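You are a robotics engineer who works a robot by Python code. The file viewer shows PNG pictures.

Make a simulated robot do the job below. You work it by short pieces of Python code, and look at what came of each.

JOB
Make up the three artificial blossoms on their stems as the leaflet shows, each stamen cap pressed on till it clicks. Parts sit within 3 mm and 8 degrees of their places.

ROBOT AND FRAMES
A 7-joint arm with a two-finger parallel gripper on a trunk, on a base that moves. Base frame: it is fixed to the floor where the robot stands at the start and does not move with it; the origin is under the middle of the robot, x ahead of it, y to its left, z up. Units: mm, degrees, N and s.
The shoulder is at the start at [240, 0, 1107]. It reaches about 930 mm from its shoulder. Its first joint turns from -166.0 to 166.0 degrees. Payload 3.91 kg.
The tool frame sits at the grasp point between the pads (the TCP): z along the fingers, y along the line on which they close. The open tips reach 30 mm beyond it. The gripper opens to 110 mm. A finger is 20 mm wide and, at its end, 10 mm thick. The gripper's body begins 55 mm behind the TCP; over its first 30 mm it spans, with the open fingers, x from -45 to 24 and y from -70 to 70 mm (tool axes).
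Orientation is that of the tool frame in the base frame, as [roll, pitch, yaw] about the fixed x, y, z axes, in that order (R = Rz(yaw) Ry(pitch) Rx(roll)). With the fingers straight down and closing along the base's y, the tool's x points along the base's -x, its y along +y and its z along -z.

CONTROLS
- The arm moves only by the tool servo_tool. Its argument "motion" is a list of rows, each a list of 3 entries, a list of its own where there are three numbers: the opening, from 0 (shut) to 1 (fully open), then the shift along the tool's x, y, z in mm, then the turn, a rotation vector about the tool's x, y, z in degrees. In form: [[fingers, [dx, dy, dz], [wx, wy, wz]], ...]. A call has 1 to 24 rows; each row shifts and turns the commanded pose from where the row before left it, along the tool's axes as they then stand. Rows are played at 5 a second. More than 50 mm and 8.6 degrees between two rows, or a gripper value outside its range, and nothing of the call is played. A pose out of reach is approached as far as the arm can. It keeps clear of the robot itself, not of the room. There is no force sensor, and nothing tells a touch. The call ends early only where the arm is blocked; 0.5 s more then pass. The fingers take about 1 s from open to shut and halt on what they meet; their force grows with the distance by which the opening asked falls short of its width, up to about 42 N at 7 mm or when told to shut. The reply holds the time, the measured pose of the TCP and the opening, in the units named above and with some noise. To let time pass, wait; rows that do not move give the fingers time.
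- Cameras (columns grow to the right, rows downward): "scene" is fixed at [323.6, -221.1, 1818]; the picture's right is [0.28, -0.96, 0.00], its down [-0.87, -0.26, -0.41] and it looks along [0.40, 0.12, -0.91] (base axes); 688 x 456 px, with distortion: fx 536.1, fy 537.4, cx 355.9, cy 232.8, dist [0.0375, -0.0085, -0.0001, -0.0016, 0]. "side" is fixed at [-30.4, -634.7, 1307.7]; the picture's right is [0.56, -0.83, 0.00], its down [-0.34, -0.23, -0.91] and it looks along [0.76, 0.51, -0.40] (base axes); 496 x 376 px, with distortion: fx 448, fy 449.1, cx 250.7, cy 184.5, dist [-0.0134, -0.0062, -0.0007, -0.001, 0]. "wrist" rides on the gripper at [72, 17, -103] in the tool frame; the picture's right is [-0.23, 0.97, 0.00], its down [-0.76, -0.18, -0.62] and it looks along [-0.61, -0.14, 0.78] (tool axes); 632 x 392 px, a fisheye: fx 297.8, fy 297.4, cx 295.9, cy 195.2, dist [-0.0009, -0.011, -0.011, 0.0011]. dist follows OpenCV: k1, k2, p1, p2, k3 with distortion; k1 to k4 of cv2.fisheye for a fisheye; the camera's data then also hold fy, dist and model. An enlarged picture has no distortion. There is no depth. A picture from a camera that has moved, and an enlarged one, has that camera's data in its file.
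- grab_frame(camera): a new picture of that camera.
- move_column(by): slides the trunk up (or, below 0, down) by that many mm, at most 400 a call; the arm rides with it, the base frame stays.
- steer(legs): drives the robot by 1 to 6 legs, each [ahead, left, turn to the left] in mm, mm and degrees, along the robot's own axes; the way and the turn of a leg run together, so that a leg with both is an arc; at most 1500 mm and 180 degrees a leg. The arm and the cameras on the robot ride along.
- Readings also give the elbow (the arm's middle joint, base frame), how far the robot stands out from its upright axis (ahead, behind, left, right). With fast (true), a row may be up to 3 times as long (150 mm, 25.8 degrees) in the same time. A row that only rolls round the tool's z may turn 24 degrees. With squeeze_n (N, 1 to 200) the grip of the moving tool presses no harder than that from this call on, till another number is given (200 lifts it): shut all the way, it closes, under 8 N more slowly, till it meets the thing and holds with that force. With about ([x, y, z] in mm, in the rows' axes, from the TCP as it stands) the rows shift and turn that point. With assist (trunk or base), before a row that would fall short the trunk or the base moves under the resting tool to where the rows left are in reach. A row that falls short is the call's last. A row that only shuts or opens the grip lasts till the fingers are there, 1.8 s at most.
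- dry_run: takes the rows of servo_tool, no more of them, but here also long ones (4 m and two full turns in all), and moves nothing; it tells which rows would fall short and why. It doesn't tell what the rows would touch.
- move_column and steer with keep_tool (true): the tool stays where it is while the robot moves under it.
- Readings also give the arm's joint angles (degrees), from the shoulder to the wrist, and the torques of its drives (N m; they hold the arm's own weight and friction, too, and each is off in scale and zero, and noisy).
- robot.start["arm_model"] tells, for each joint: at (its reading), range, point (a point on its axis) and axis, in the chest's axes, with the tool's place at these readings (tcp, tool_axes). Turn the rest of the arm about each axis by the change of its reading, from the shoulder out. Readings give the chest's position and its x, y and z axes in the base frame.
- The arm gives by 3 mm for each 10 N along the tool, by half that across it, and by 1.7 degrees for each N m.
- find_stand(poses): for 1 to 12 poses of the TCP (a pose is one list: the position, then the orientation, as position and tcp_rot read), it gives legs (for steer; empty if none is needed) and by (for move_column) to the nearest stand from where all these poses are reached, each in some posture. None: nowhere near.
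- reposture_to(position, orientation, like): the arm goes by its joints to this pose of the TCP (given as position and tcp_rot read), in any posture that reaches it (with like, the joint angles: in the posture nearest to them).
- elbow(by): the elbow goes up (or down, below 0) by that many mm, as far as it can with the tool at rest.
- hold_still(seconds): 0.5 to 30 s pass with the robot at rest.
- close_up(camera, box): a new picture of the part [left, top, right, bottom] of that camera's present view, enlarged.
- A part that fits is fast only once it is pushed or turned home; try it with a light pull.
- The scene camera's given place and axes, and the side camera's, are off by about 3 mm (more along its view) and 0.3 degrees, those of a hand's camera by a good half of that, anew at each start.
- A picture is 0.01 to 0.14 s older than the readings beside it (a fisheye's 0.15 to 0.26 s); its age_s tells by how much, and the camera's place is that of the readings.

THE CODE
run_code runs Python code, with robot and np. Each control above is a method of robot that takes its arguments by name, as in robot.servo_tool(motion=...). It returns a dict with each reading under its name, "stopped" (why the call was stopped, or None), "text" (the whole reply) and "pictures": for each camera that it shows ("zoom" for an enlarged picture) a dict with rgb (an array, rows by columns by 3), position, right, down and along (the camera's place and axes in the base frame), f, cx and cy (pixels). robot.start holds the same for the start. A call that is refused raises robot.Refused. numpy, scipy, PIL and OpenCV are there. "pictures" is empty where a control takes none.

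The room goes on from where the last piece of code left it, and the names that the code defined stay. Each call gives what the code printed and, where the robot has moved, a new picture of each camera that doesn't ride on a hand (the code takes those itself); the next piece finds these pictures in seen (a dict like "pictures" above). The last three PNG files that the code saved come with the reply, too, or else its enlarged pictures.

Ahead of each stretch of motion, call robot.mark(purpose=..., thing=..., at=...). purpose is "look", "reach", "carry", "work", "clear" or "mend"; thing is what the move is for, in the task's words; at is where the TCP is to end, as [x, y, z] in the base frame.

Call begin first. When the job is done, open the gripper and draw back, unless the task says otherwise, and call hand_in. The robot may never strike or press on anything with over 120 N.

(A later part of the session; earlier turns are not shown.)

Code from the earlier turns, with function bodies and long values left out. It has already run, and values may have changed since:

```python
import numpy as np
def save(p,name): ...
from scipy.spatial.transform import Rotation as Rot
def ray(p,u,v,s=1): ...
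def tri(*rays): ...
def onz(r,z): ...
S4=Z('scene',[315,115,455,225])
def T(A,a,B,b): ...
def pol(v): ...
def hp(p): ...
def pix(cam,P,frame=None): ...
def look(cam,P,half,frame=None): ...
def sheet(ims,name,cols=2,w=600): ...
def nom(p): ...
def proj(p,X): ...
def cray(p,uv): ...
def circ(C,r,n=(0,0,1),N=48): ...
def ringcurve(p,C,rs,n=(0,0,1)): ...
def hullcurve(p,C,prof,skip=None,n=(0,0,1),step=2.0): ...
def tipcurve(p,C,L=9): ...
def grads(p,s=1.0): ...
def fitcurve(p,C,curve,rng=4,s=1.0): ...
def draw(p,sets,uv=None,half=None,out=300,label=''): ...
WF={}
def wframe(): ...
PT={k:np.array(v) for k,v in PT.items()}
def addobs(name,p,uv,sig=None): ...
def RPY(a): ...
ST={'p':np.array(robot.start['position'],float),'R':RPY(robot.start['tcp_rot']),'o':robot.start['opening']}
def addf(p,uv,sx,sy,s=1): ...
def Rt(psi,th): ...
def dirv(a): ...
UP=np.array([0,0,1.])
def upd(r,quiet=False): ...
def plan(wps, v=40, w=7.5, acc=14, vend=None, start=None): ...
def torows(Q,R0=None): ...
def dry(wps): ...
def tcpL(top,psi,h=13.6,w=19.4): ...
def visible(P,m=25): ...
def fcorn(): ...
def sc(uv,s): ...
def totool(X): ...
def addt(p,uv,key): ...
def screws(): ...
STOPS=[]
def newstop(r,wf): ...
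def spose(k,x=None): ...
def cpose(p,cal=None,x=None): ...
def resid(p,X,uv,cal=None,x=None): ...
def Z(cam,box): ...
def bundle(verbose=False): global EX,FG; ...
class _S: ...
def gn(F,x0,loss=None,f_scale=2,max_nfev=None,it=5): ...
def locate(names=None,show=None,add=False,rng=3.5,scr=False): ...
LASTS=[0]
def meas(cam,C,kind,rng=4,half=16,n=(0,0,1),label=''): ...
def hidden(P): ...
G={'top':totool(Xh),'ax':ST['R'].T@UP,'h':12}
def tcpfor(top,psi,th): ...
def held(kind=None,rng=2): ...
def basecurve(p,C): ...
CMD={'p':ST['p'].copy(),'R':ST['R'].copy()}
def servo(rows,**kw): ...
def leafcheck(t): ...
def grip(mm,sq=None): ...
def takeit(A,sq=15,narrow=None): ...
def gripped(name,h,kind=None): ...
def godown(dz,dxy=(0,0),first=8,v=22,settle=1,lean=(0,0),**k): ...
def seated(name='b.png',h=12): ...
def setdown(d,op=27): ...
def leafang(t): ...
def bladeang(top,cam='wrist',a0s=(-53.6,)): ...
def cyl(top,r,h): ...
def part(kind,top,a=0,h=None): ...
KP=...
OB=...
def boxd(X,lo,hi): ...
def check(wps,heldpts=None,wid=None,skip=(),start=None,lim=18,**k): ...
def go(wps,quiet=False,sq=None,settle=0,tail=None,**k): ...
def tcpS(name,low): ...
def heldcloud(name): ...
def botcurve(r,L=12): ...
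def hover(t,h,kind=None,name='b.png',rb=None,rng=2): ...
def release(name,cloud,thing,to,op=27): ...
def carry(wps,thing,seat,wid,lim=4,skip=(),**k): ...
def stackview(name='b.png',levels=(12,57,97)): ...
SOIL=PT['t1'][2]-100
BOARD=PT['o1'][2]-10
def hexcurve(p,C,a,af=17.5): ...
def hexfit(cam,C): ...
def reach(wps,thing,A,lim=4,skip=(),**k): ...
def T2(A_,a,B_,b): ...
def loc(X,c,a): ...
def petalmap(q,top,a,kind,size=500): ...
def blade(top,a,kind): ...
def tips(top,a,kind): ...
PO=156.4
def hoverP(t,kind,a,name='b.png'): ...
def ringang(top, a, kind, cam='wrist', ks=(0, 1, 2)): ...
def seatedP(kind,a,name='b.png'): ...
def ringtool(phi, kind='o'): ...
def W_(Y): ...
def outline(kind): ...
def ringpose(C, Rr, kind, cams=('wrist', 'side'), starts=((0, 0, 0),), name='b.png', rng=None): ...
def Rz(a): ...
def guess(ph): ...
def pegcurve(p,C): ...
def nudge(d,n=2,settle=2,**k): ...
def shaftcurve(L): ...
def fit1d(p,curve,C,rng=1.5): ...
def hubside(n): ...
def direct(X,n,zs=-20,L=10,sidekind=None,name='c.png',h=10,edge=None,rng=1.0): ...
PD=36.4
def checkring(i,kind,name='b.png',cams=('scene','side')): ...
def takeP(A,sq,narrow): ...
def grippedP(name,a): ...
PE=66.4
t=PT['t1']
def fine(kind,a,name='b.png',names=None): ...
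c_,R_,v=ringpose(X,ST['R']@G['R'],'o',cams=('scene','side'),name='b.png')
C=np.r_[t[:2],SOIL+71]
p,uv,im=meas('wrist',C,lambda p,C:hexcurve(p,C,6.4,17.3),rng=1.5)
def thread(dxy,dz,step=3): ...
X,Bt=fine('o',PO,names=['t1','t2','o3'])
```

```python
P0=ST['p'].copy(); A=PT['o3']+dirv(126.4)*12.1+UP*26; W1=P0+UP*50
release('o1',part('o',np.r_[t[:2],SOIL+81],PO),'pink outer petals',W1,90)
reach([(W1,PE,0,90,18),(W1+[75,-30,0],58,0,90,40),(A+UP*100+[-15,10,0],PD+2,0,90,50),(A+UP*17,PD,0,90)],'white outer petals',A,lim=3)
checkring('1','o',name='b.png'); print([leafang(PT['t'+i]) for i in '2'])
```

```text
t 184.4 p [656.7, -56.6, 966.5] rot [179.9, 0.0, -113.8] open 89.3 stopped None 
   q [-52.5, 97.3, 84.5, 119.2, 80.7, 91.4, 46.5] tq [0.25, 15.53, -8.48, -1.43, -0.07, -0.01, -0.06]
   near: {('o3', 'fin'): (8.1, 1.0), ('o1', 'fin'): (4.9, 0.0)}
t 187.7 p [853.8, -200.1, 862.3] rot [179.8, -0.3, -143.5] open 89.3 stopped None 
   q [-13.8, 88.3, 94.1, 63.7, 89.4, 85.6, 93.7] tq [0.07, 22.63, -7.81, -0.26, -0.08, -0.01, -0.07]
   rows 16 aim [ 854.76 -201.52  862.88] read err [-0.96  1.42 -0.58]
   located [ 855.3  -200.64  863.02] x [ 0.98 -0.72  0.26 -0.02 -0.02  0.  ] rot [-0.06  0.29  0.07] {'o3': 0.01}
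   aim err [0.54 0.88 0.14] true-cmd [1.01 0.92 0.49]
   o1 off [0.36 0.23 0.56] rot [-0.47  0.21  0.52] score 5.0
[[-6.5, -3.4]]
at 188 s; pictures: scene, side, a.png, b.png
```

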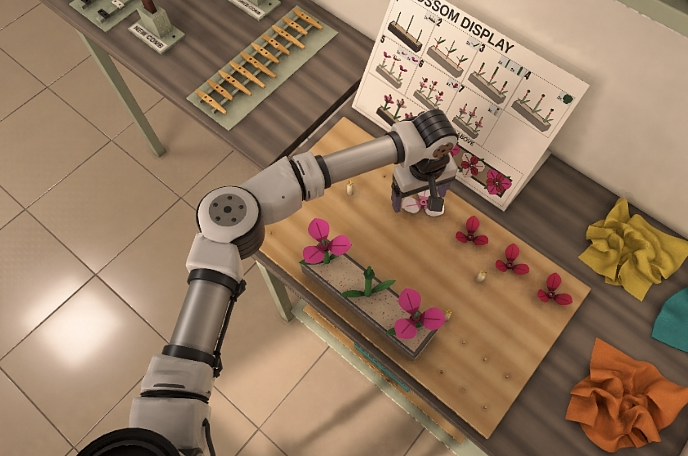

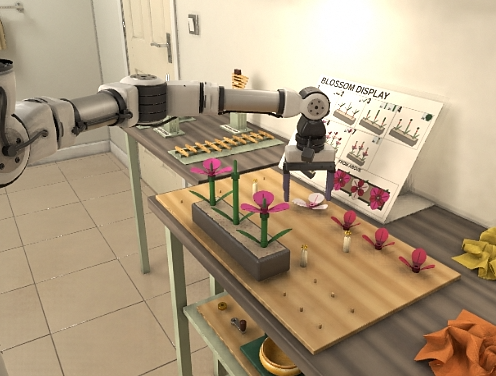

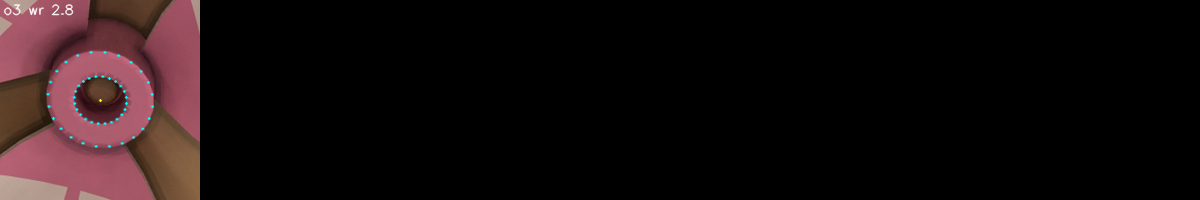

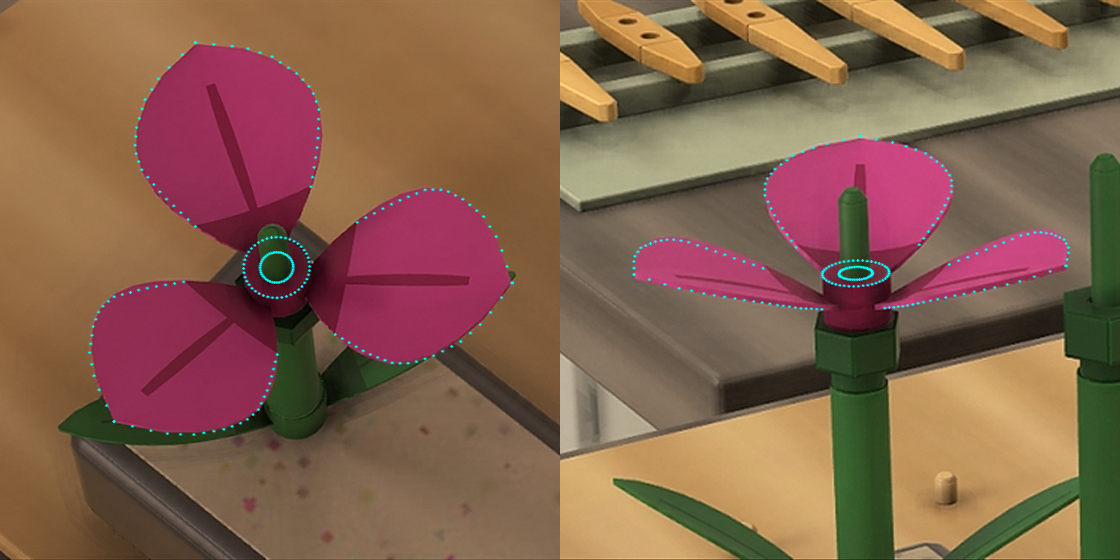

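```python
takeP(A,12,84); grippedP('o3',126.4)
assert 72<ST['o']<76.5 and (ST['R']@G['ax'])[2]>np.cos(np.radians(2.5))
HP=heldcloud('o3'); OB.pop('o3')
t=PT['t2']; B=tcpfor(t+UP*(10+6),PE,0); seat=tcpfor([t[0],t[1],SOIL+121],PE,0); P0=ST['p'].copy()
wps=[(P0+UP*15,PD,0,0,0),(np.r_[P0[:2]*.75+B[:2]*.25,B[2]+15],PD+10,0,0,110),(B+UP*20,PE,0,0,18),(B,PE,0,0)]
carry(wps,'white outer petals',seat,74.4,sq=25)
X,Bt=fine('o',PO,name='c.png')
c_,R_,v=ringpose(X,ST['R']@G['R'],'o',cams=('scene','side'),name='b.png'); print(c_-t,v,np.degrees(Rot.from_matrix(Rz(PO).T@R_).as_rotvec()))
```

```text
t 194.4 p [855.0, -202.0, 846.9] rot [-179.9, -0.1, -143.6] open 74.4 stopped None 
   q [-13.5, 87.1, 95.0, 63.3, 90.3, 84.2, 93.5] tq [0.36, 22.61, -7.77, -0.49, -0.08, 0.02, -0.01]
   located [ 854.64 -202.42  846.65] x [0. 0. 0. 0. 0. 0.] rot [-0.08 -0.04  0.06] {}
   grasp err [-0.12 -0.89  0.78]
   moved [-0.08 -0.33  0.2 ] rot [-0.34  0.02 -0.45] in tool [ -0.37 -11.63  26.6 ] score 4.9
   near: {('t2', 'held'): (6.9, 1.0)}
t 199.2 p [614.3, -149.8, 1040.9] rot [180.0, 0.0, -113.7] open 73.8 stopped None 
   q [-40.4, 105.2, 76.4, 118.7, 70.2, 94.3, 32.8] tq [0.07, 13.87, -7.95, -3.16, -0.06, 0.05, 0.01]
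   rows 16 aim [ 613.25 -151.21 1042.26] read err [ 1.05  1.41 -1.36]
   located [ 614.75 -150.87 1041.27] x [ 0.2  -0.25  0.24 -0.08 -0.08 -0.01] rot [-0.05 -0.13 -0.1 ] {'i1': 0.01}
   score 4.4 in tool [ -0.06 -11.51  25.96] was [ -0.37 -11.63  26.6 ] fit diff [-0.03  0.01  0.  ] ring rot [-0.67 -0.97 -0.54] 
   bottom to tip [1.21 0.24 5.68] top to stem [ 1.32  0.06 15.68] aim err [ 1.5   0.34 -0.98]
[ 2.2   1.07 16.85] 2.6845502436326685 [-2.94 -0.35  1.34]
at 205 s; pictures: scene, side, c.png, b.png
```

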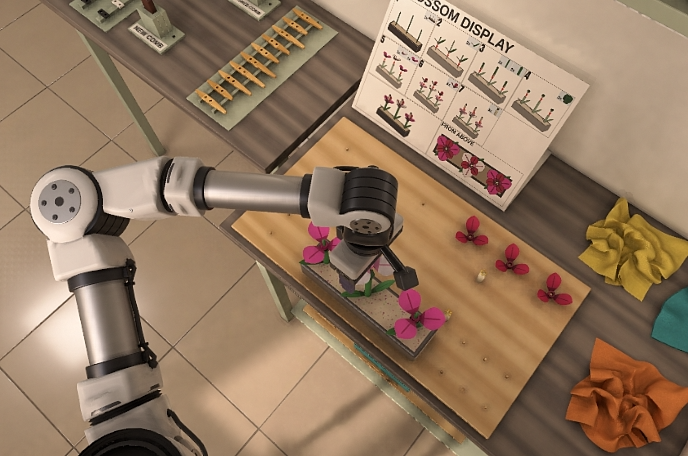

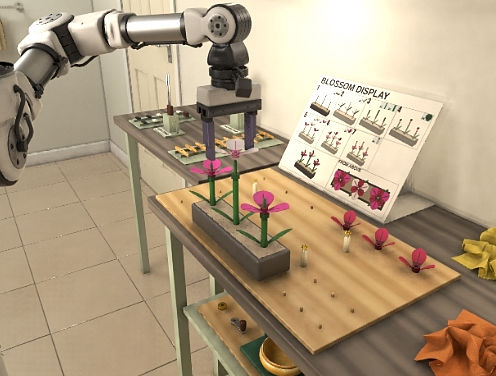

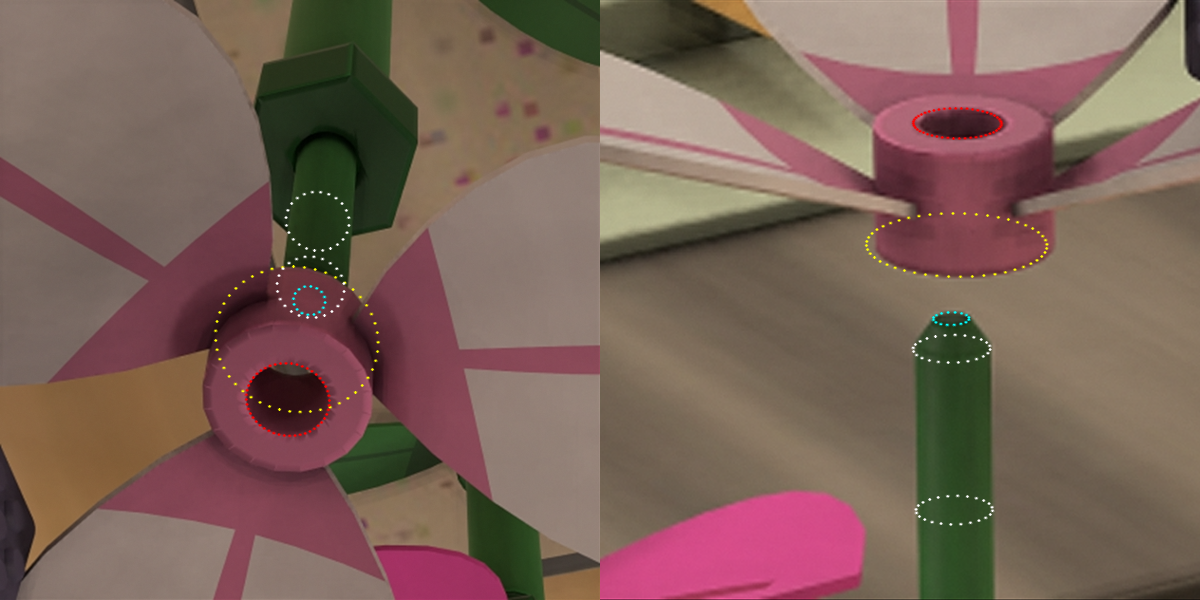

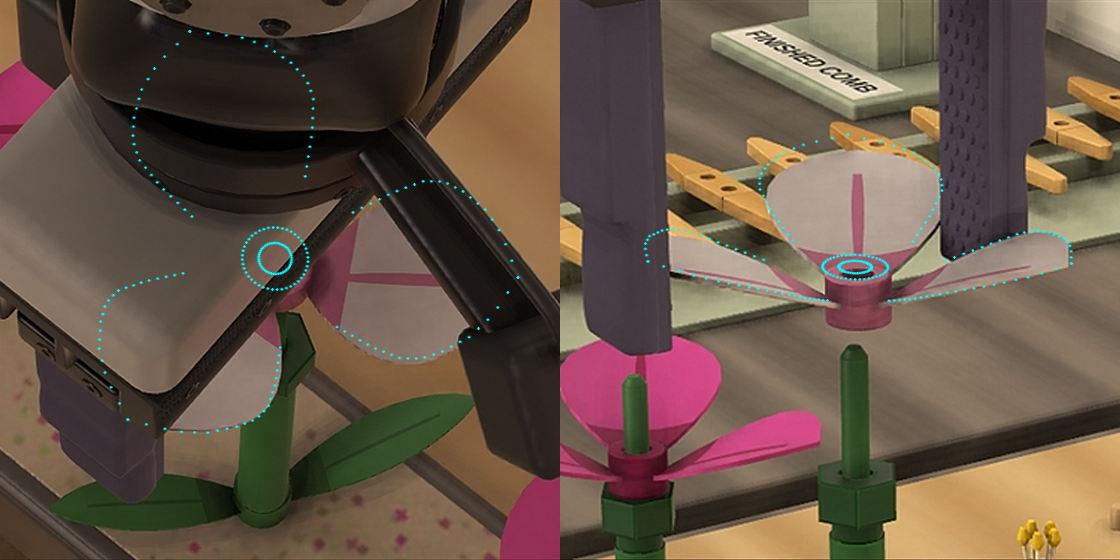

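```python
def refine(X,n,below,name='c.png',h=10,sidekind=None,zs=-20):
    # X: top of the held part; below: 'c' calyx top or 'o'/'i' hub top on this stem
    ims=[]; Cb=t-UP*{'c':28.7,'o':18.6,'i':8.6}[below]
    if below=='c':
        p=look('wrist',Cb,14,WF['f']); best=max([fitcurve(p,Cb,hexcurve(p,Cb,6.4+da,17.0),1.5,1.5) for da in np.arange(-8,9,2)],key=lambda r:r[2]); uv=best[0]; ims.append(draw(p,[best[1],uv],out=400,label='%.1f'%best[2]))
    else: p,uv,im=meas('wrist',Cb,[3.4,6.8],rng=1.5); ims.append(im)
    oc,dc=cray(p,uv)
    A_=[];b_=[]
    def addray(o,d,P,J,sig,only=None):
        m=np.cross(UP,d); m/=np.linalg.norm(m)
        for e_ in ([m] if only else [m,np.cross(d,m)]): A_.append(e_@J/sig); b_.append(e_@(o-P)/sig)
    Jt=np.c_[np.eye(3),np.zeros(3)]; dr=(X-oc)/np.linalg.norm(X-oc); Jh=np.c_[np.eye(3),dr]
    addray(oc,dc,Cb,-Jt,0.3)
    if zs is not None:
        Cs=t+UP*zs; p=look('wrist',Cs,10,WF['f']); uv,pts,s1=fit1d(p,shaftcurve(8)(p,Cs),Cs,1.0); ims.append(draw(p,[pts[::3]],out=400,label='%.1f'%s1)); addray(*cray(p,uv),Cs,-Jt,0.15,True)
    p,uv,im=meas('side',X,sidekind or hubside(n),rng=1.5,label='hub'); ims.append(im); addray(*cray(p,uv),X,Jh,0.08)
    A_+=list(np.eye(4)/0.8); b_+=[0]*4
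    x=np.linalg.lstsq(np.array(A_),np.array(b_),rcond=None)[0]; Xn=X+Jh@x; ST['p']=ST['p']+x[:3]; STOPS[-1]['x'][:3]+=x[:3]; G['top']=totool(Xn)
    print('   refine',x,'res',(np.array(A_)@x-b_).round(1),'-> bottom to tip',Xn-n*h-t); sheet(ims,name,3,400)
    return Xn,Xn-n*h
X,Bt=refine(X,ST['R']@G['ax'],'c')
```

```text
refine [ 0.46 -0.21 -0.13 -0.01] res [ 1.5  1.   1.   1.   0.1  0.6 -0.3 -0.2 -0. ] -> bottom to tip [1.67 0.03 5.56]
at 209 s; pictures: c.png
```

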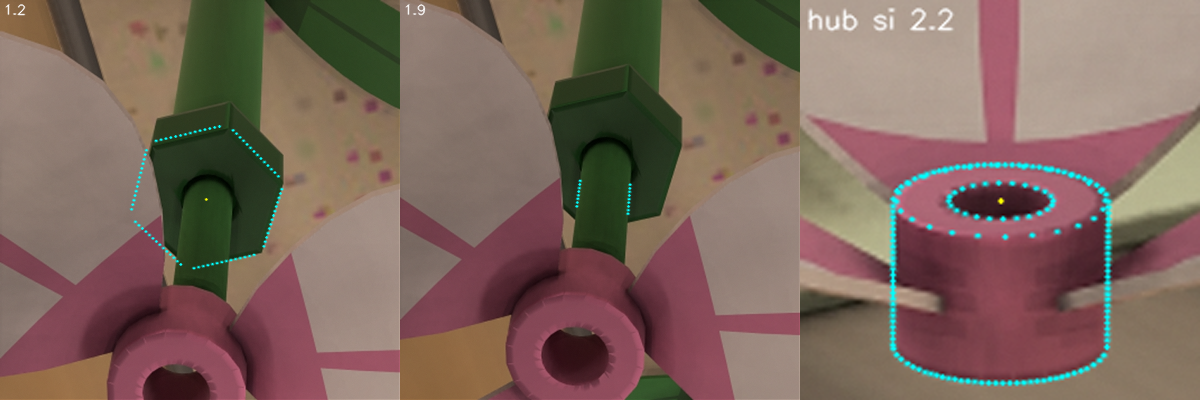

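```python
thread((t-Bt)[:2],12,2.5); X,Bt=fine('o',PO)
pitch=np.degrees(np.arccos((ST['R']@G['ax'])[2])); print(pitch)
if pitch<2.5 and Bt[2]-t[2]<-4.5:
    thread([0,0],X[2]-(SOIL+121+0.4),5); X,Bt=fine('o',PO,names=['t1','t2','t3','i1'],name='c.png'); print(X[2]-SOIL)
```

```text
t 212.6 p [613.9, -151.4, 1030.4] rot [-179.8, 0.1, -113.6] open 73.8 stopped None 
   q [-40.6, 104.5, 77.4, 120.0, 71.4, 93.2, 32.1] tq [0.89, 14.14, -7.48, -2.14, -0.73, 0.19, -0.07]
   located [ 613.48 -150.83 1030.35] x [-0.21 -0.26 -0.07 -0.03  0.05 -0.07] rot [-0.01 -0.24 -0.14] {'i1': 0.01}
   score 4.4 in tool [ -0.46 -11.68  26.6 ] was [ -0.05 -11.51  25.96] fit diff [ 0.08 -0.15  0.  ] ring rot [-0.47  0.88 -0.54] 
   bottom to tip [ 0.59  0.43 -5.86] top to stem [0.41 0.42 4.14] aim err [-0.06  0.28  1.21]
0.9992812821605067
t 218.9 p [612.6, -150.1, 1006.6] rot [-179.8, 0.0, -113.6] open 73.8 stopped None 
   q [-40.8, 103.0, 80.0, 121.4, 74.0, 91.4, 31.7] tq [-0.19, 14.18, -7.24, -0.92, -0.92, 0.42, -0.04]
   located [ 612.95 -150.52 1006.66] x [ 0.72 -0.52  0.26 -0.04  0.02 -0.07] rot [-0.19 -0.28 -0.09] {'t2': 0.01, 'i1': 0.0}
   score 4.0 in tool [  0.05 -11.5   25.67] was [ -0.46 -11.68  26.6 ] fit diff [ 0.1  -0.48  0.  ] ring rot [-0.54  0.52 -0.46] 
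   bottom to tip [ -0.34   0.31 -28.6 ] top to stem [ -0.46   0.26 -18.6 ] aim err [-0.53  0.31 -0.91]
121.43762414239143
at 224 s; pictures: scene, side, b.png, c.png
```

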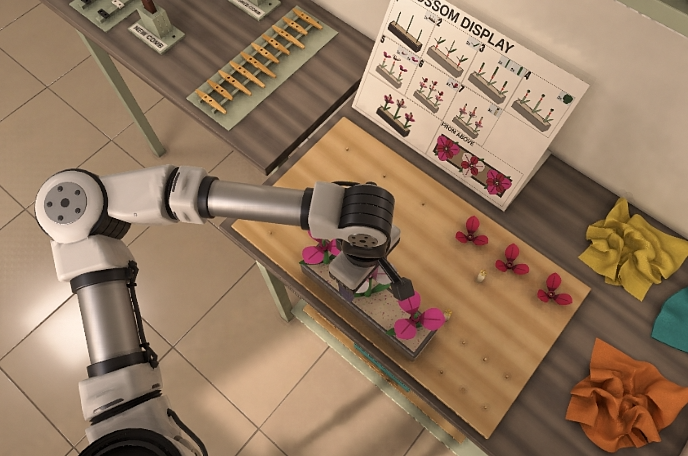

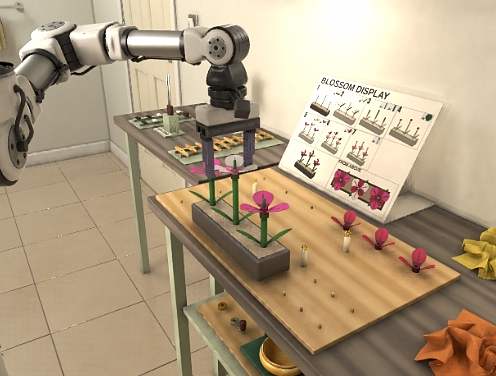

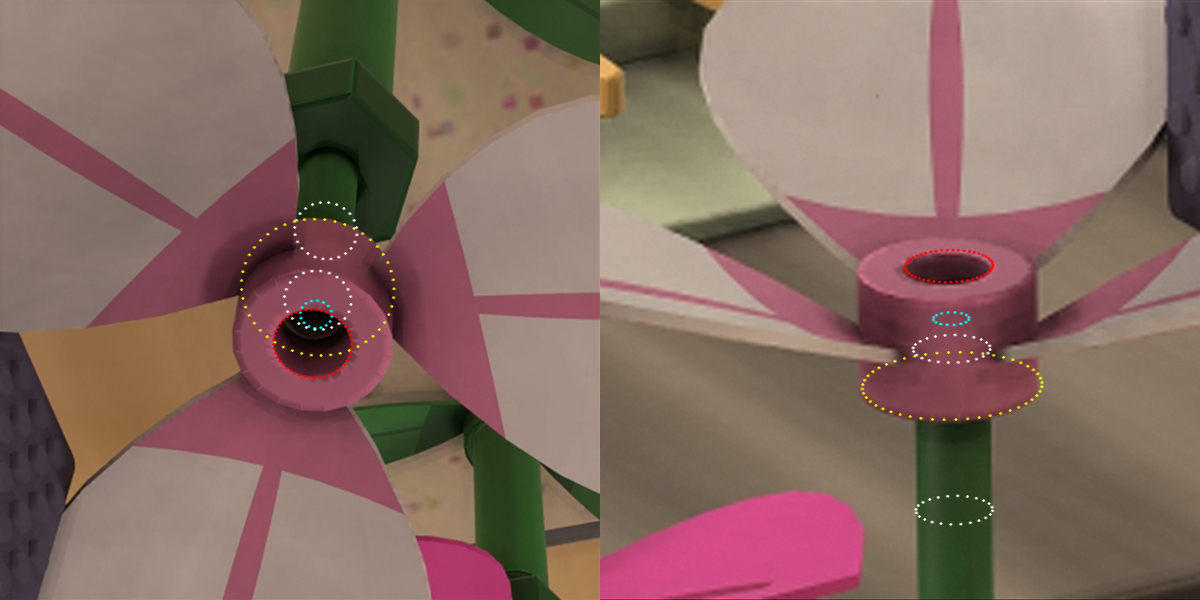

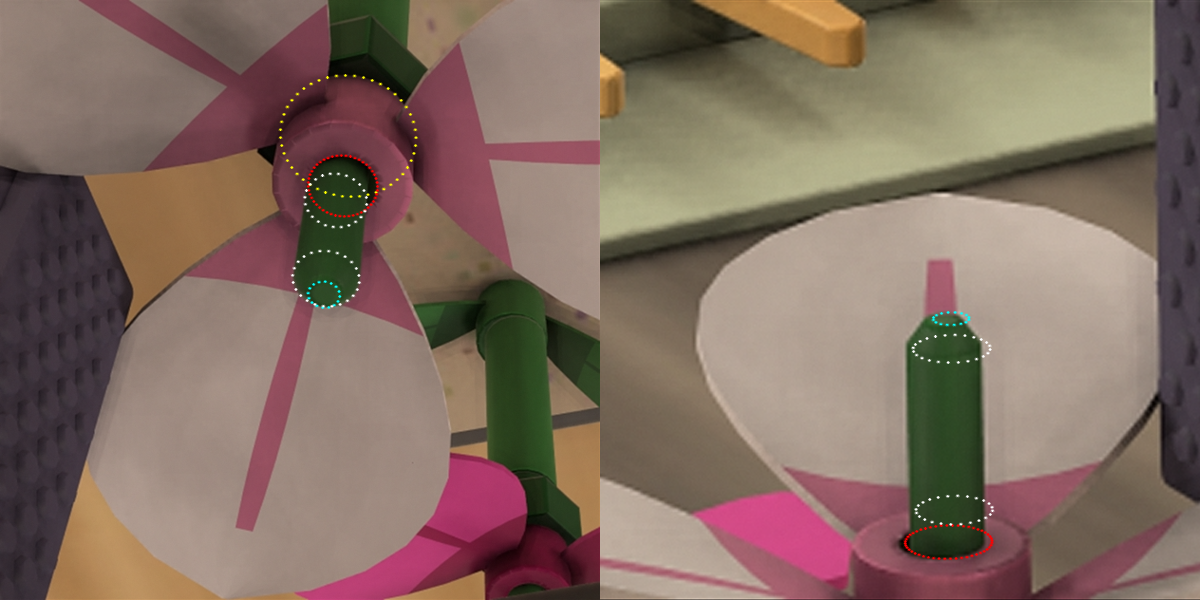

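```python
q=look('side',KP['k2']+UP*25,32); k=q['f']/((KP['k2']-cpose(q)[1])@cpose(q)[0][:,2])
marks=np.array([KP['k2']+UP*z+dirv(-70)*9 for z in range(0,56,5)])
def capcurve(p,C): return hullcurve(p,C,[(0,6),(33,6)],1)
ims=[]
for n in KP:
    C=np.r_[KP[n][:2],BOARD]; rs=[]
    for cam in ('scene','side'):
        p=look(cam,C+UP*15,30); uv,pts,s_=fitcurve(p,C,capcurve(p,C),3.5); rs.append(cray(p,uv)); ims.append(draw(p,[pts[::2]],out=300,label=n+' %.1f'%s_))
    print(n,tri(*rs),onz(rs[0],BOARD),onz(rs[1],BOARD))
sheet(ims,'a.png',6,300); sheet([draw(q,[proj(q,marks)],out=750)],'b.png',1,750)
```

```text
k1 (array([847.15, -55.2 , 805.63]), [0.1, 0.1]) [845.01 -55.97 809.89] [839.62 -60.04 809.89]
k2 (array([ 729.14, -356.26,  809.16]), [0.08, 0.08]) [ 728.9  -356.23  809.89] [ 727.97 -356.61  809.89]
k3 (array([ 633.57, -308.36,  809.86]), [0.56, 0.56]) [ 633.91 -308.81  809.89] [ 633.03 -308.03  809.89]
at 229 s; pictures: a.png, b.png
```

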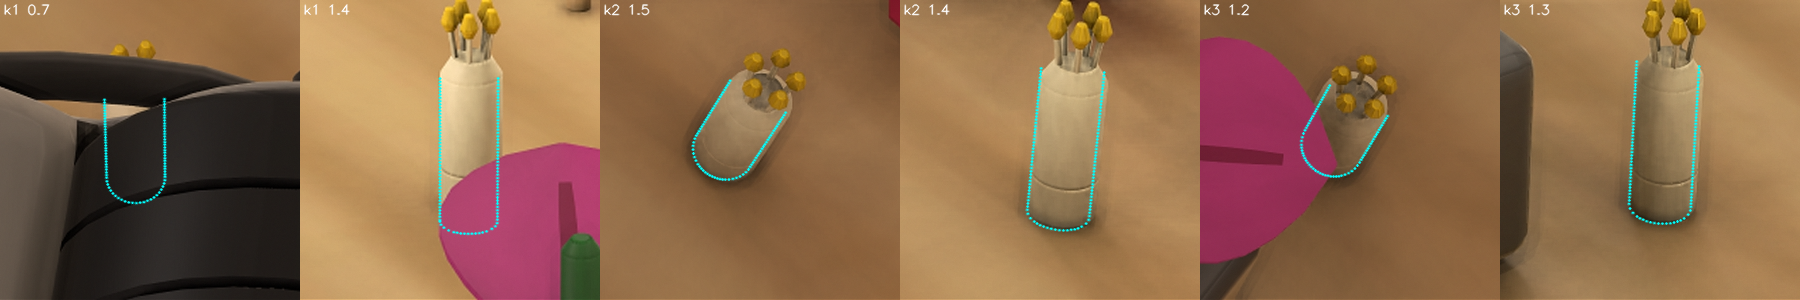

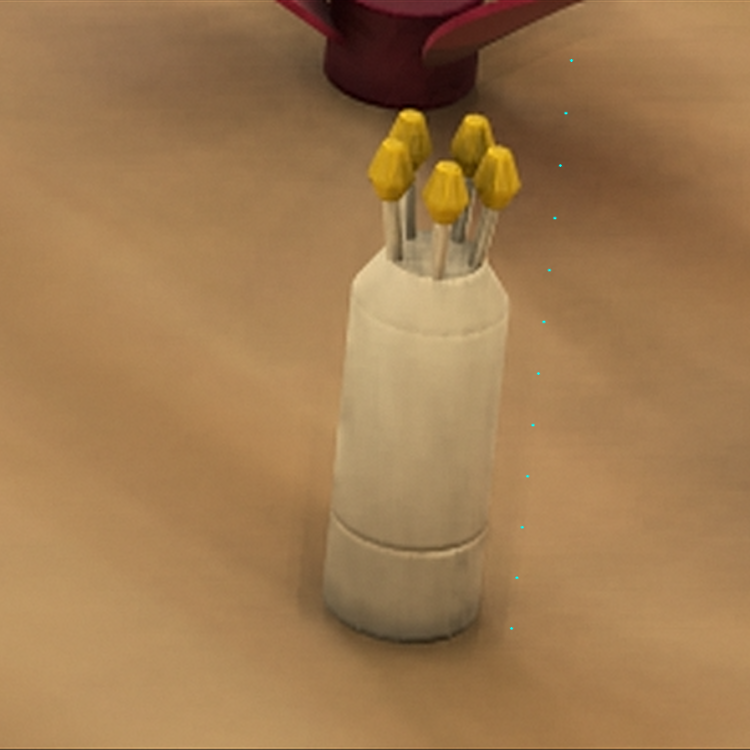

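```python
KP['k2']=np.array([728.8,-356.3,BOARD]); KP['k3']=np.array([633.4,-308.3,BOARD]); KP['k1']=np.r_[onz(cray(S4,sc((320,513),1.6)),BOARD)[:2],BOARD]
for n in KP: OB[n]=cyl(KP[n]+UP*45,6.2,45)
P0=ST['p'].copy(); A=PT['i1']+dirv(126.4)*7.9+UP*33; W1=P0+UP*45
release('o3',part('o',np.r_[t[:2],SOIL+121],PO),'white outer petals',W1,88)
reach([(W1,PE,0,88,15),(W1+[70,-55,0],56,0,82,40),(A+UP*110+[-12,10,0],PD+2,0,74,50),(A+UP*20,PD,0,74)],'red inner petals',A,lim=3)
checkring('2','o',name='b.png'); print([leafang(PT['t'+i]) for i in '2'])
def tipcheck(update=False,names='123'):
    ims=[]
    for i in names:
        n='t'+i; row=[];rs=[]
        for cam in ('scene','side'):
            p,uv,im=meas(cam,PT[n],'tip',rng=2,label=n); ims.append(im); row.append((cam,resid(p,PT[n],uv).round(2).tolist(),round(LASTS[0],1))); rs.append(cray(p,uv))
        X_,e_=tri(*rs); print('  ',n,row,X_-PT[n],e_)
    sheet(ims,'c.png',6,200)
tipcheck()
```

```text
t 230.6 p [609.5, -149.7, 1007.1] rot [180.0, 0.2, -113.7] open 87.8 stopped None 
   q [-40.7, 103.0, 80.2, 121.4, 73.8, 91.5, 31.5] tq [0.5, 14.49, -8.0, -2.71, -0.17, 0.11, 0.02]
   near: {('i1', 'fin'): (8.2, 1.0), ('o3', 'fin'): (4.1, 0.08)}
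t 234.1 p [809.2, -314.8, 872.3] rot [179.9, -0.1, -143.3] open 74.4 stopped None 
   q [-2.4, 90.1, 94.8, 62.8, 87.6, 85.8, 83.0] tq [0.05, 22.93, -8.05, -0.59, -0.07, 0.0, -0.07]
   rows 17 aim [ 808.79 -314.76  872.88] read err [ 0.41 -0.04 -0.58]
   located [ 809.44 -314.98  873.  ] x [ 0.86  0.12  0.32  0.   -0.03  0.  ] rot [0.01 0.09 0.3 ] {'i1': 0.01}
   aim err [ 0.66 -0.22  0.12] true-cmd [2.91 0.52 0.55]
   o2 off [-0.34  0.18  0.26] rot [-0.66 -0.11 -1.09] score 4.3
[[-4.8, -6.3]]
   t1 [('scene', [0.18, -0.16], 3.3), ('side', [0.18, -0.03], 4.1)] [-0.2   0.1   0.01] [0.02, 0.02]
   t2 [('scene', [0.16, -0.1], 2.8), ('side', [0.15, -0.02], 3.4)] [-0.13  0.11 -0.01] [0.02, 0.02]
   t3 [('scene', [0.15, -0.16], 2.7), ('side', [0.18, -0.04], 4.0)] [-0.2  0.1  0. ] [0.01, 0.01]
at 234 s; pictures: scene, side, a.png, b.png, c.png
```

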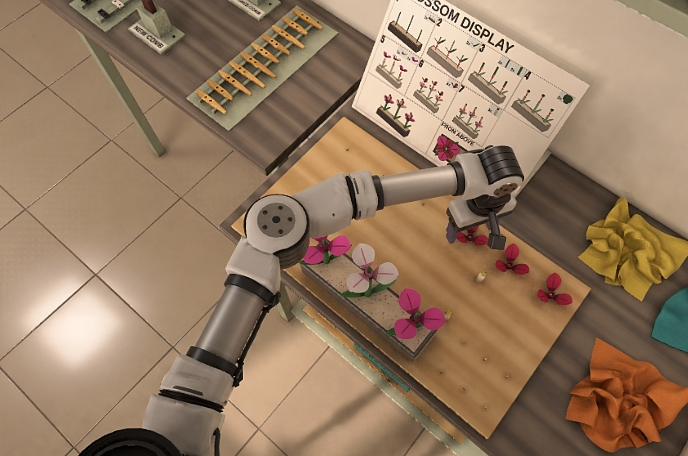

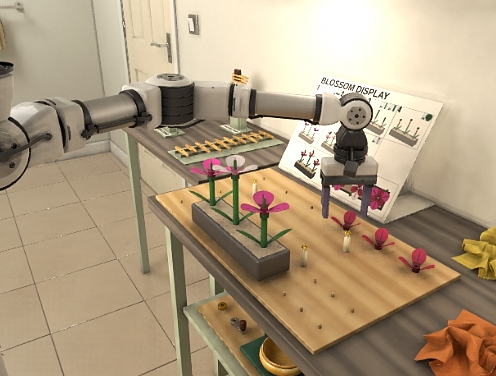

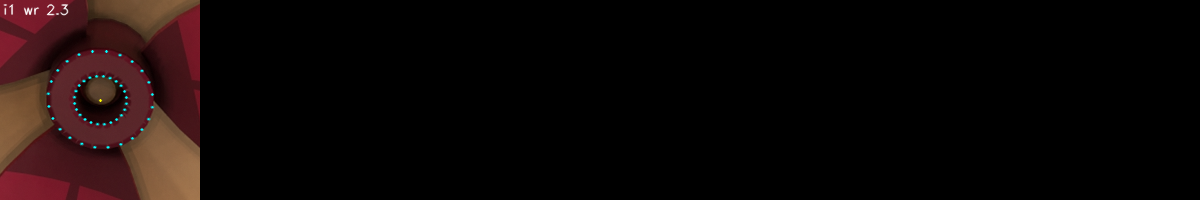

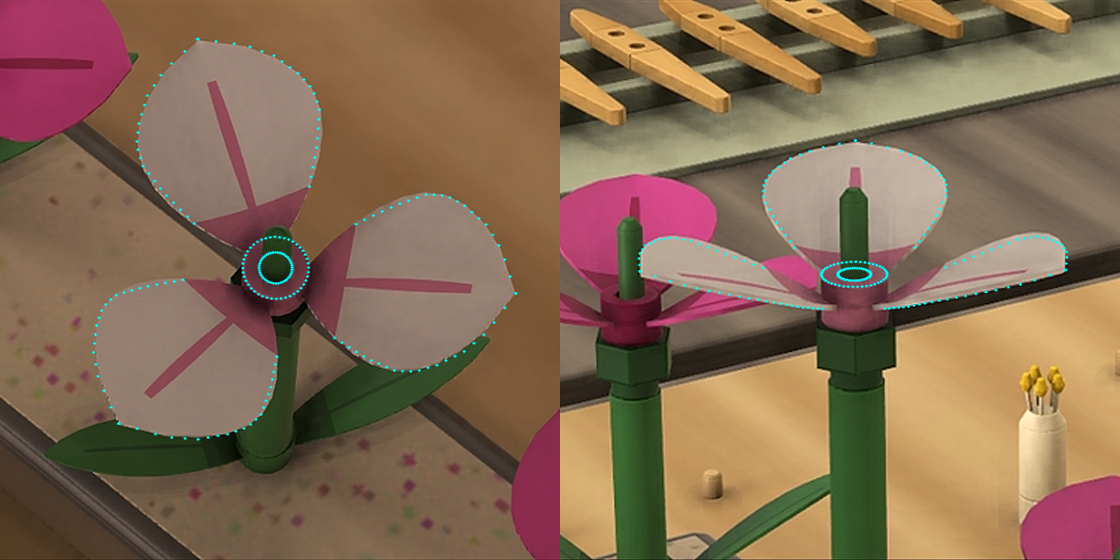

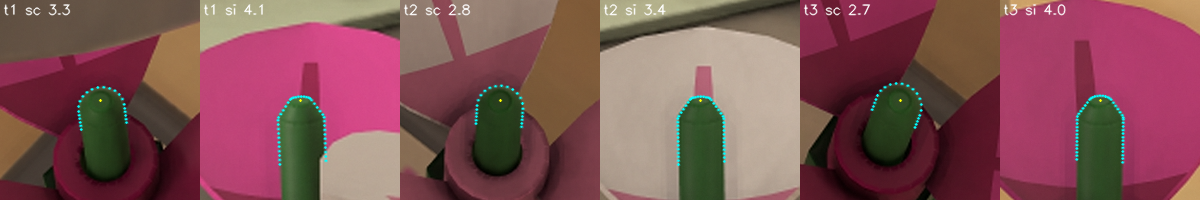

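```python
for i in '123': PT['t'+i]=PT['t'+i]+[-0.18,0.1,0]
takeP(A,12,68); grippedP('i1',126.4)
assert 56<ST['o']<61.5 and (ST['R']@G['ax'])[2]>np.cos(np.radians(2.5))
HP=heldcloud('i1'); OB.pop('i1'); PI=96.4; PF=6.4
t=PT['t1']; B=tcpfor(t+UP*(10+6),PF,0); seat=tcpfor([t[0],t[1],SOIL+91],PF,0); P0=ST['p'].copy()
wps=[(P0+UP*15,PD,0,0,0),(np.r_[P0[:2]*.75+B[:2]*.25,B[2]+35],PD-10,0,0,110),(B+UP*38+[12,0,0],PF,0,0,30),(B,PF,0,0)]
print(check([(seat,PF,0,72)],start=(B,PF,0,72),skip=('o1',)))
carry(wps,'red inner petals',seat,59,sq=25)
X,Bt=fine('i',PI,name='a.png')
```

```text
t 236.8 p [808.1, -314.7, 852.9] rot [-179.9, -0.2, -143.6] open 57.1 stopped None 
   q [-2.6, 88.6, 95.8, 63.2, 88.5, 84.2, 83.1] tq [0.23, 22.79, -7.9, -0.63, -0.11, 0.03, -0.04]
   located [ 807.55 -314.55  852.4 ] x [-0.24  0.17 -0.14  0.02  0.   -0.02] rot [-0.12  0.05 -0.06] {'i2': 0.0}
   grasp err [-1.24  0.21 -0.48]
   moved [-0.36  0.32  0.35] rot [-1.27  1.6  -2.29] in tool [-0.84 -8.29 32.18] score 4.6
   near: {('o3', 'fin'): (15.3, 1.0)}
{('o3', 'fin'): (15.3, 1.0)}
   near: {('t1', 'held'): (6.7, 1.0)}
t 240.3 p [665.4, -53.1, 1008.0] rot [-179.9, 0.2, -173.6] open 56.8 stopped None 
   q [-52.4, 100.1, 79.7, 116.2, 76.4, 94.5, 108.4] tq [-0.09, 15.65, -8.53, -2.1, -0.2, 0.09, 0.01]
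   rows 17 aim [ 663.44  -53.87 1007.8 ] read err [1.96 0.77 0.2 ]
   located [ 664.47  -53.01 1007.85] x [-0.46 -0.2   0.13 -0.01  0.01 -0.06] rot [-0.11 -0.17 -0.12] {'i2': 0.0, 'i3': 0.01, 't2': 0.0}
   score 3.8 in tool [-1.75 -8.57 33.41] was [-0.84 -8.29 32.18] fit diff [0.12 0.02 0.  ] ring rot [-2.24  1.17 -2.22] 
   bottom to tip [2.47 0.45 4.86] top to stem [ 2.06  0.62 14.85] aim err [1.04 0.86 0.05]
at 240 s; pictures: scene, side, b.png, a.png
```

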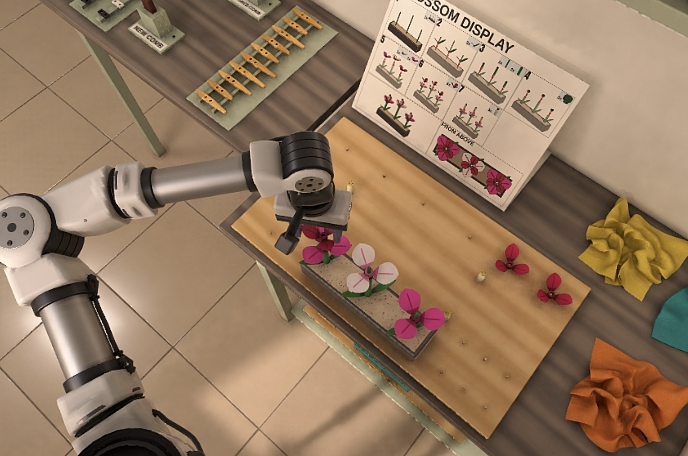

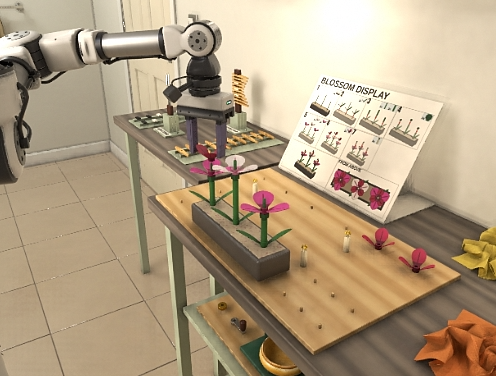

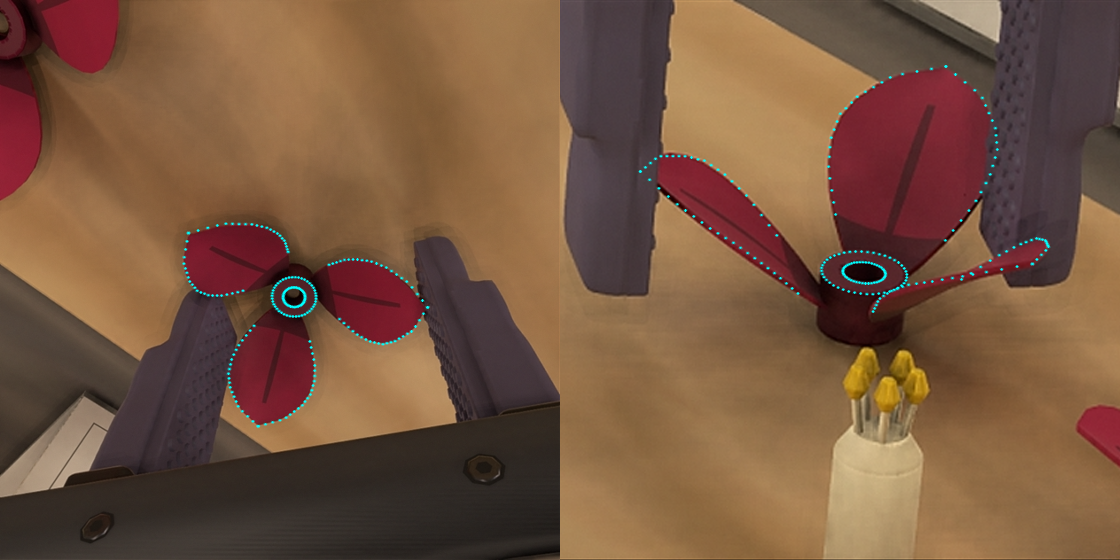

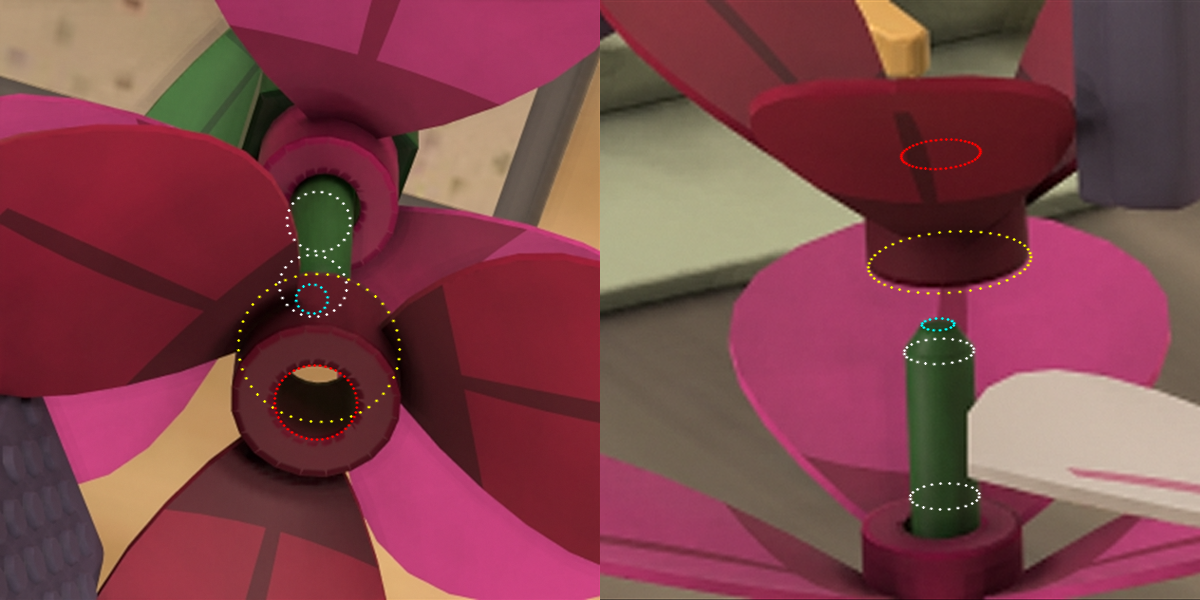

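```python
for cams in (('wrist','side','scene'),('side','scene'),('wrist',)):
    c_,R_,v=ringpose(X+UP*.6,Rz(PI),'i',cams=cams,name='b.png' if len(cams)==3 else None,starts=((0,0,0),(0,0,-2))); print(cams,c_-t,round(v,2),np.degrees(Rot.from_matrix(Rz(PI).T@R_).as_rotvec()))
for n in ('i2','i3'):
    c_,R_,v=ringpose(PT[n],Rz(126.4),'i',cams=('side','scene'),name=None); print(n,c_-PT[n],round(v,2),np.degrees(Rot.from_matrix(Rz(126.4).T@R_).as_rotvec()))
def hubbot(n): return lambda p,C: hullcurve(p,C,[(-10,7),(-5,7)],1,n=n,step=1.5)
X,Bt=refine(X,ST['R']@G['ax'],'o',sidekind=hubbot(ST['R']@G['ax']),zs=None)
```

```text
('wrist', 'side', 'scene') [ 1.86  0.55 14.81] 5.41 [-2.15  1.06 -1.96]
('side', 'scene') [ 1.8   0.5  14.87] 3.1 [-2.09  0.93 -1.94]
('wrist',) [ 1.07  0.77 16.11] 2.42 [-1.19  2.   -2.54]
i2 [-0.08  0.12 -0.02] 4.91 [-0.85  0.49 -0.18]
i3 [ 0.11  0.11 -0.2 ] 4.88 [-0.78  0.56 -0.15]
   refine [-0.12 -0.26  0.2  -0.46] res [-0.8  1.2 -0.4  0.1 -0.2 -0.3  0.2 -0.6] -> bottom to tip [2.12 0.25 5.45]
at 240 s; pictures: b.png, c.png
```

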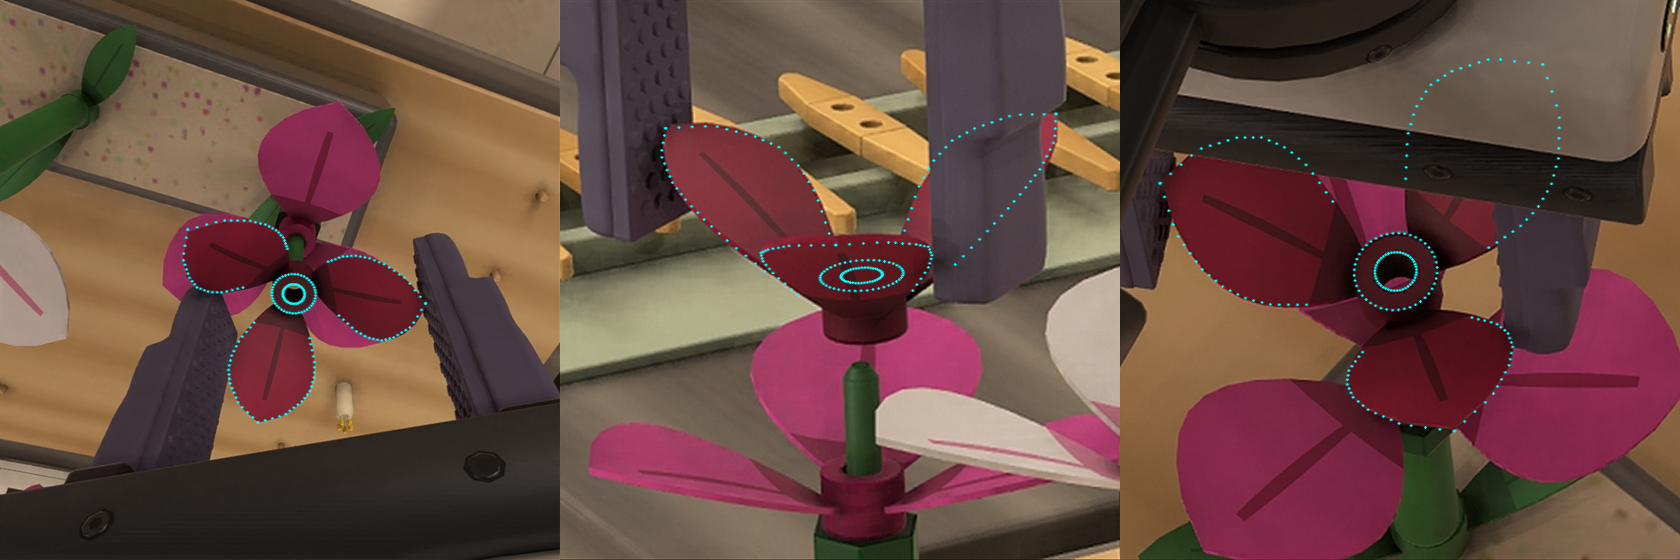

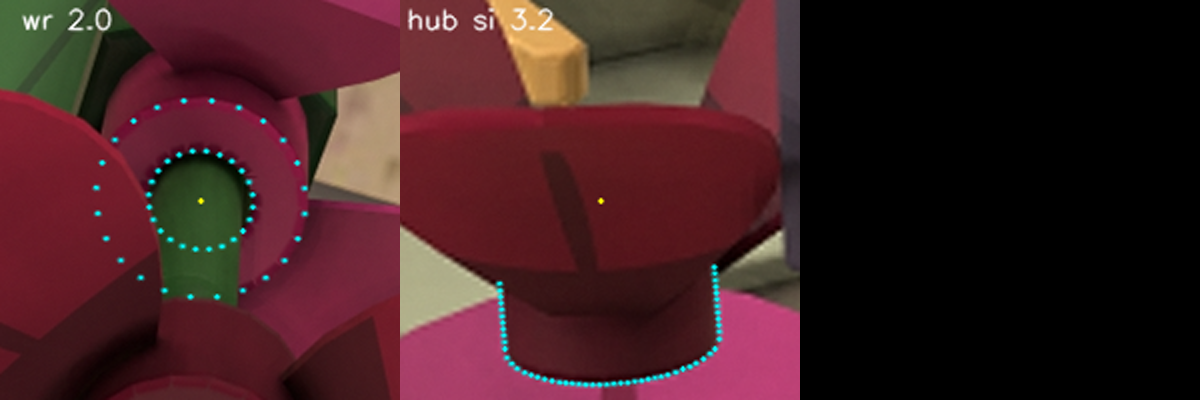

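```python
BIAS={'i':np.array([-0.8,0.5,-0.15]),'o':np.array([-0.5,0.1,0])}
def thread(dxy,dz,step=3,rot=None,about=None):
    o=ST['oc']/110; Rk=CMD['R']; n=int(np.ceil((dz-1.5)/step)); d=np.r_[dxy,-1.5]; w=np.zeros(3); R2=Rk
    if rot is not None:
        Rw=Rot.from_rotvec(np.radians(rot)).as_matrix(); d=d+(Rw-np.eye(3))@(ST['p']-about); w=Rk.T@np.array(rot); R2=Rw@Rk
    rows=[[o,(Rk.T@d).tolist(),w.tolist()]]+([[o,[0,0,0],[0,0,0]]] if rot is not None else [])+[[o,(R2.T@[0,0,-(dz-1.5)/n]).tolist(),[0,0,0]]]*n+[[o,[0,0,0],[0,0,0]]]
    ST['aim']=ST['p']+d-UP*(dz-1.5); upd(servo(rows))
def ringrot(kind,a): return np.degrees(Rot.from_matrix(Rz(a).T@ST['R']@G['R']).as_rotvec())-BIAS[kind]
rv=ringrot('i',PI); print(rv)
thread([-2.0,-0.3],11.5,2.5,rot=-Rz(PI)@rv,about=Bt); X,Bt=fine('i',PI); print(ringrot('i',PI))
```

```text
[-1.44  0.67 -2.07]
t 241.9 p [661.9, -54.0, 996.8] rot [179.4, -1.5, -171.5] open 56.8 stopped None 
   q [-51.7, 99.7, 81.3, 115.8, 76.2, 94.5, 106.3] tq [1.12, 14.92, -8.23, -1.57, -0.64, 0.17, 0.04]
   located [663.15 -54.54 997.95] x [ 0.18  0.3   1.58 -0.06 -0.12 -0.01] rot [0.38 1.4  2.05] {'i2': 0.08, 'i3': 0.07, 't2': 0.01}
   score 3.7 in tool [-1.55 -8.48 33.04] was [-1.54 -8.49 33.01] fit diff [ 0.3 -0.   0. ] ring rot [-0.06  1.34 -0.2 ] 
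   bottom to tip [-0.04 -0.7  -4.81] top to stem [-0.07 -0.47  5.18] aim err [-0.03 -0.5   1.26]
[ 0.74  0.84 -0.05]
at 242 s; pictures: scene, side, b.png
```

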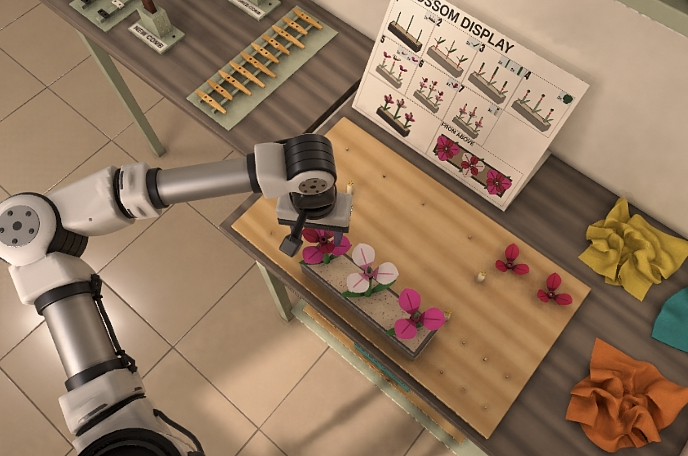

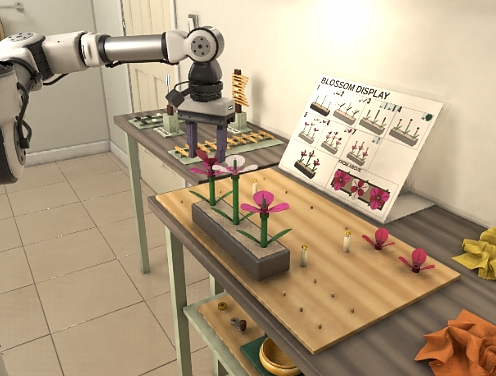

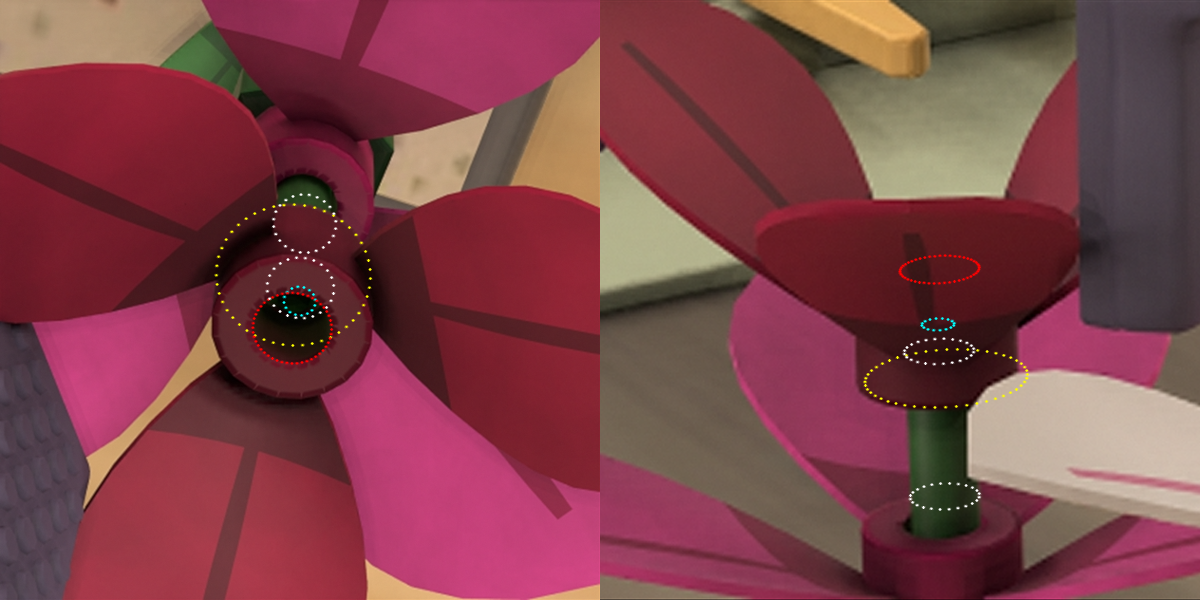

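```python
thread([0,0],12.8,4); X,Bt=fine('i',PI,names=['t1','t2','i2','i3']); print(X[2]-SOIL,ringrot('i',PI))
```

```text
t 243.0 p [661.7, -54.7, 983.6] rot [179.5, -1.4, -171.4] open 56.8 stopped None 
   q [-51.7, 98.9, 82.7, 116.4, 77.7, 93.5, 106.0] tq [1.07, 14.76, -7.85, -0.31, -0.92, 0.13, -0.04]
   located [663.03 -54.27 985.58] x [ 0.83  0.31  1.43  0.03 -0.05 -0.08] rot [0.44 1.34 2.04] {'t1': 0.03, 't2': 0.02, 'i2': 0.0}
   score 3.3 in tool [-2.42 -8.74 34.8 ] was [-1.55 -8.48 33.04] fit diff [ 0.1  -0.08  0.  ] ring rot [-2.07  0.26  0.53] 
   bottom to tip [  1.06  -0.29 -18.97] top to stem [ 0.69 -0.28 -8.97] aim err [-0.13  0.27  0.43]
91.0279430511747 [-1.27 -0.24  0.68]
at 243 s; pictures: scene, side, b.png
```

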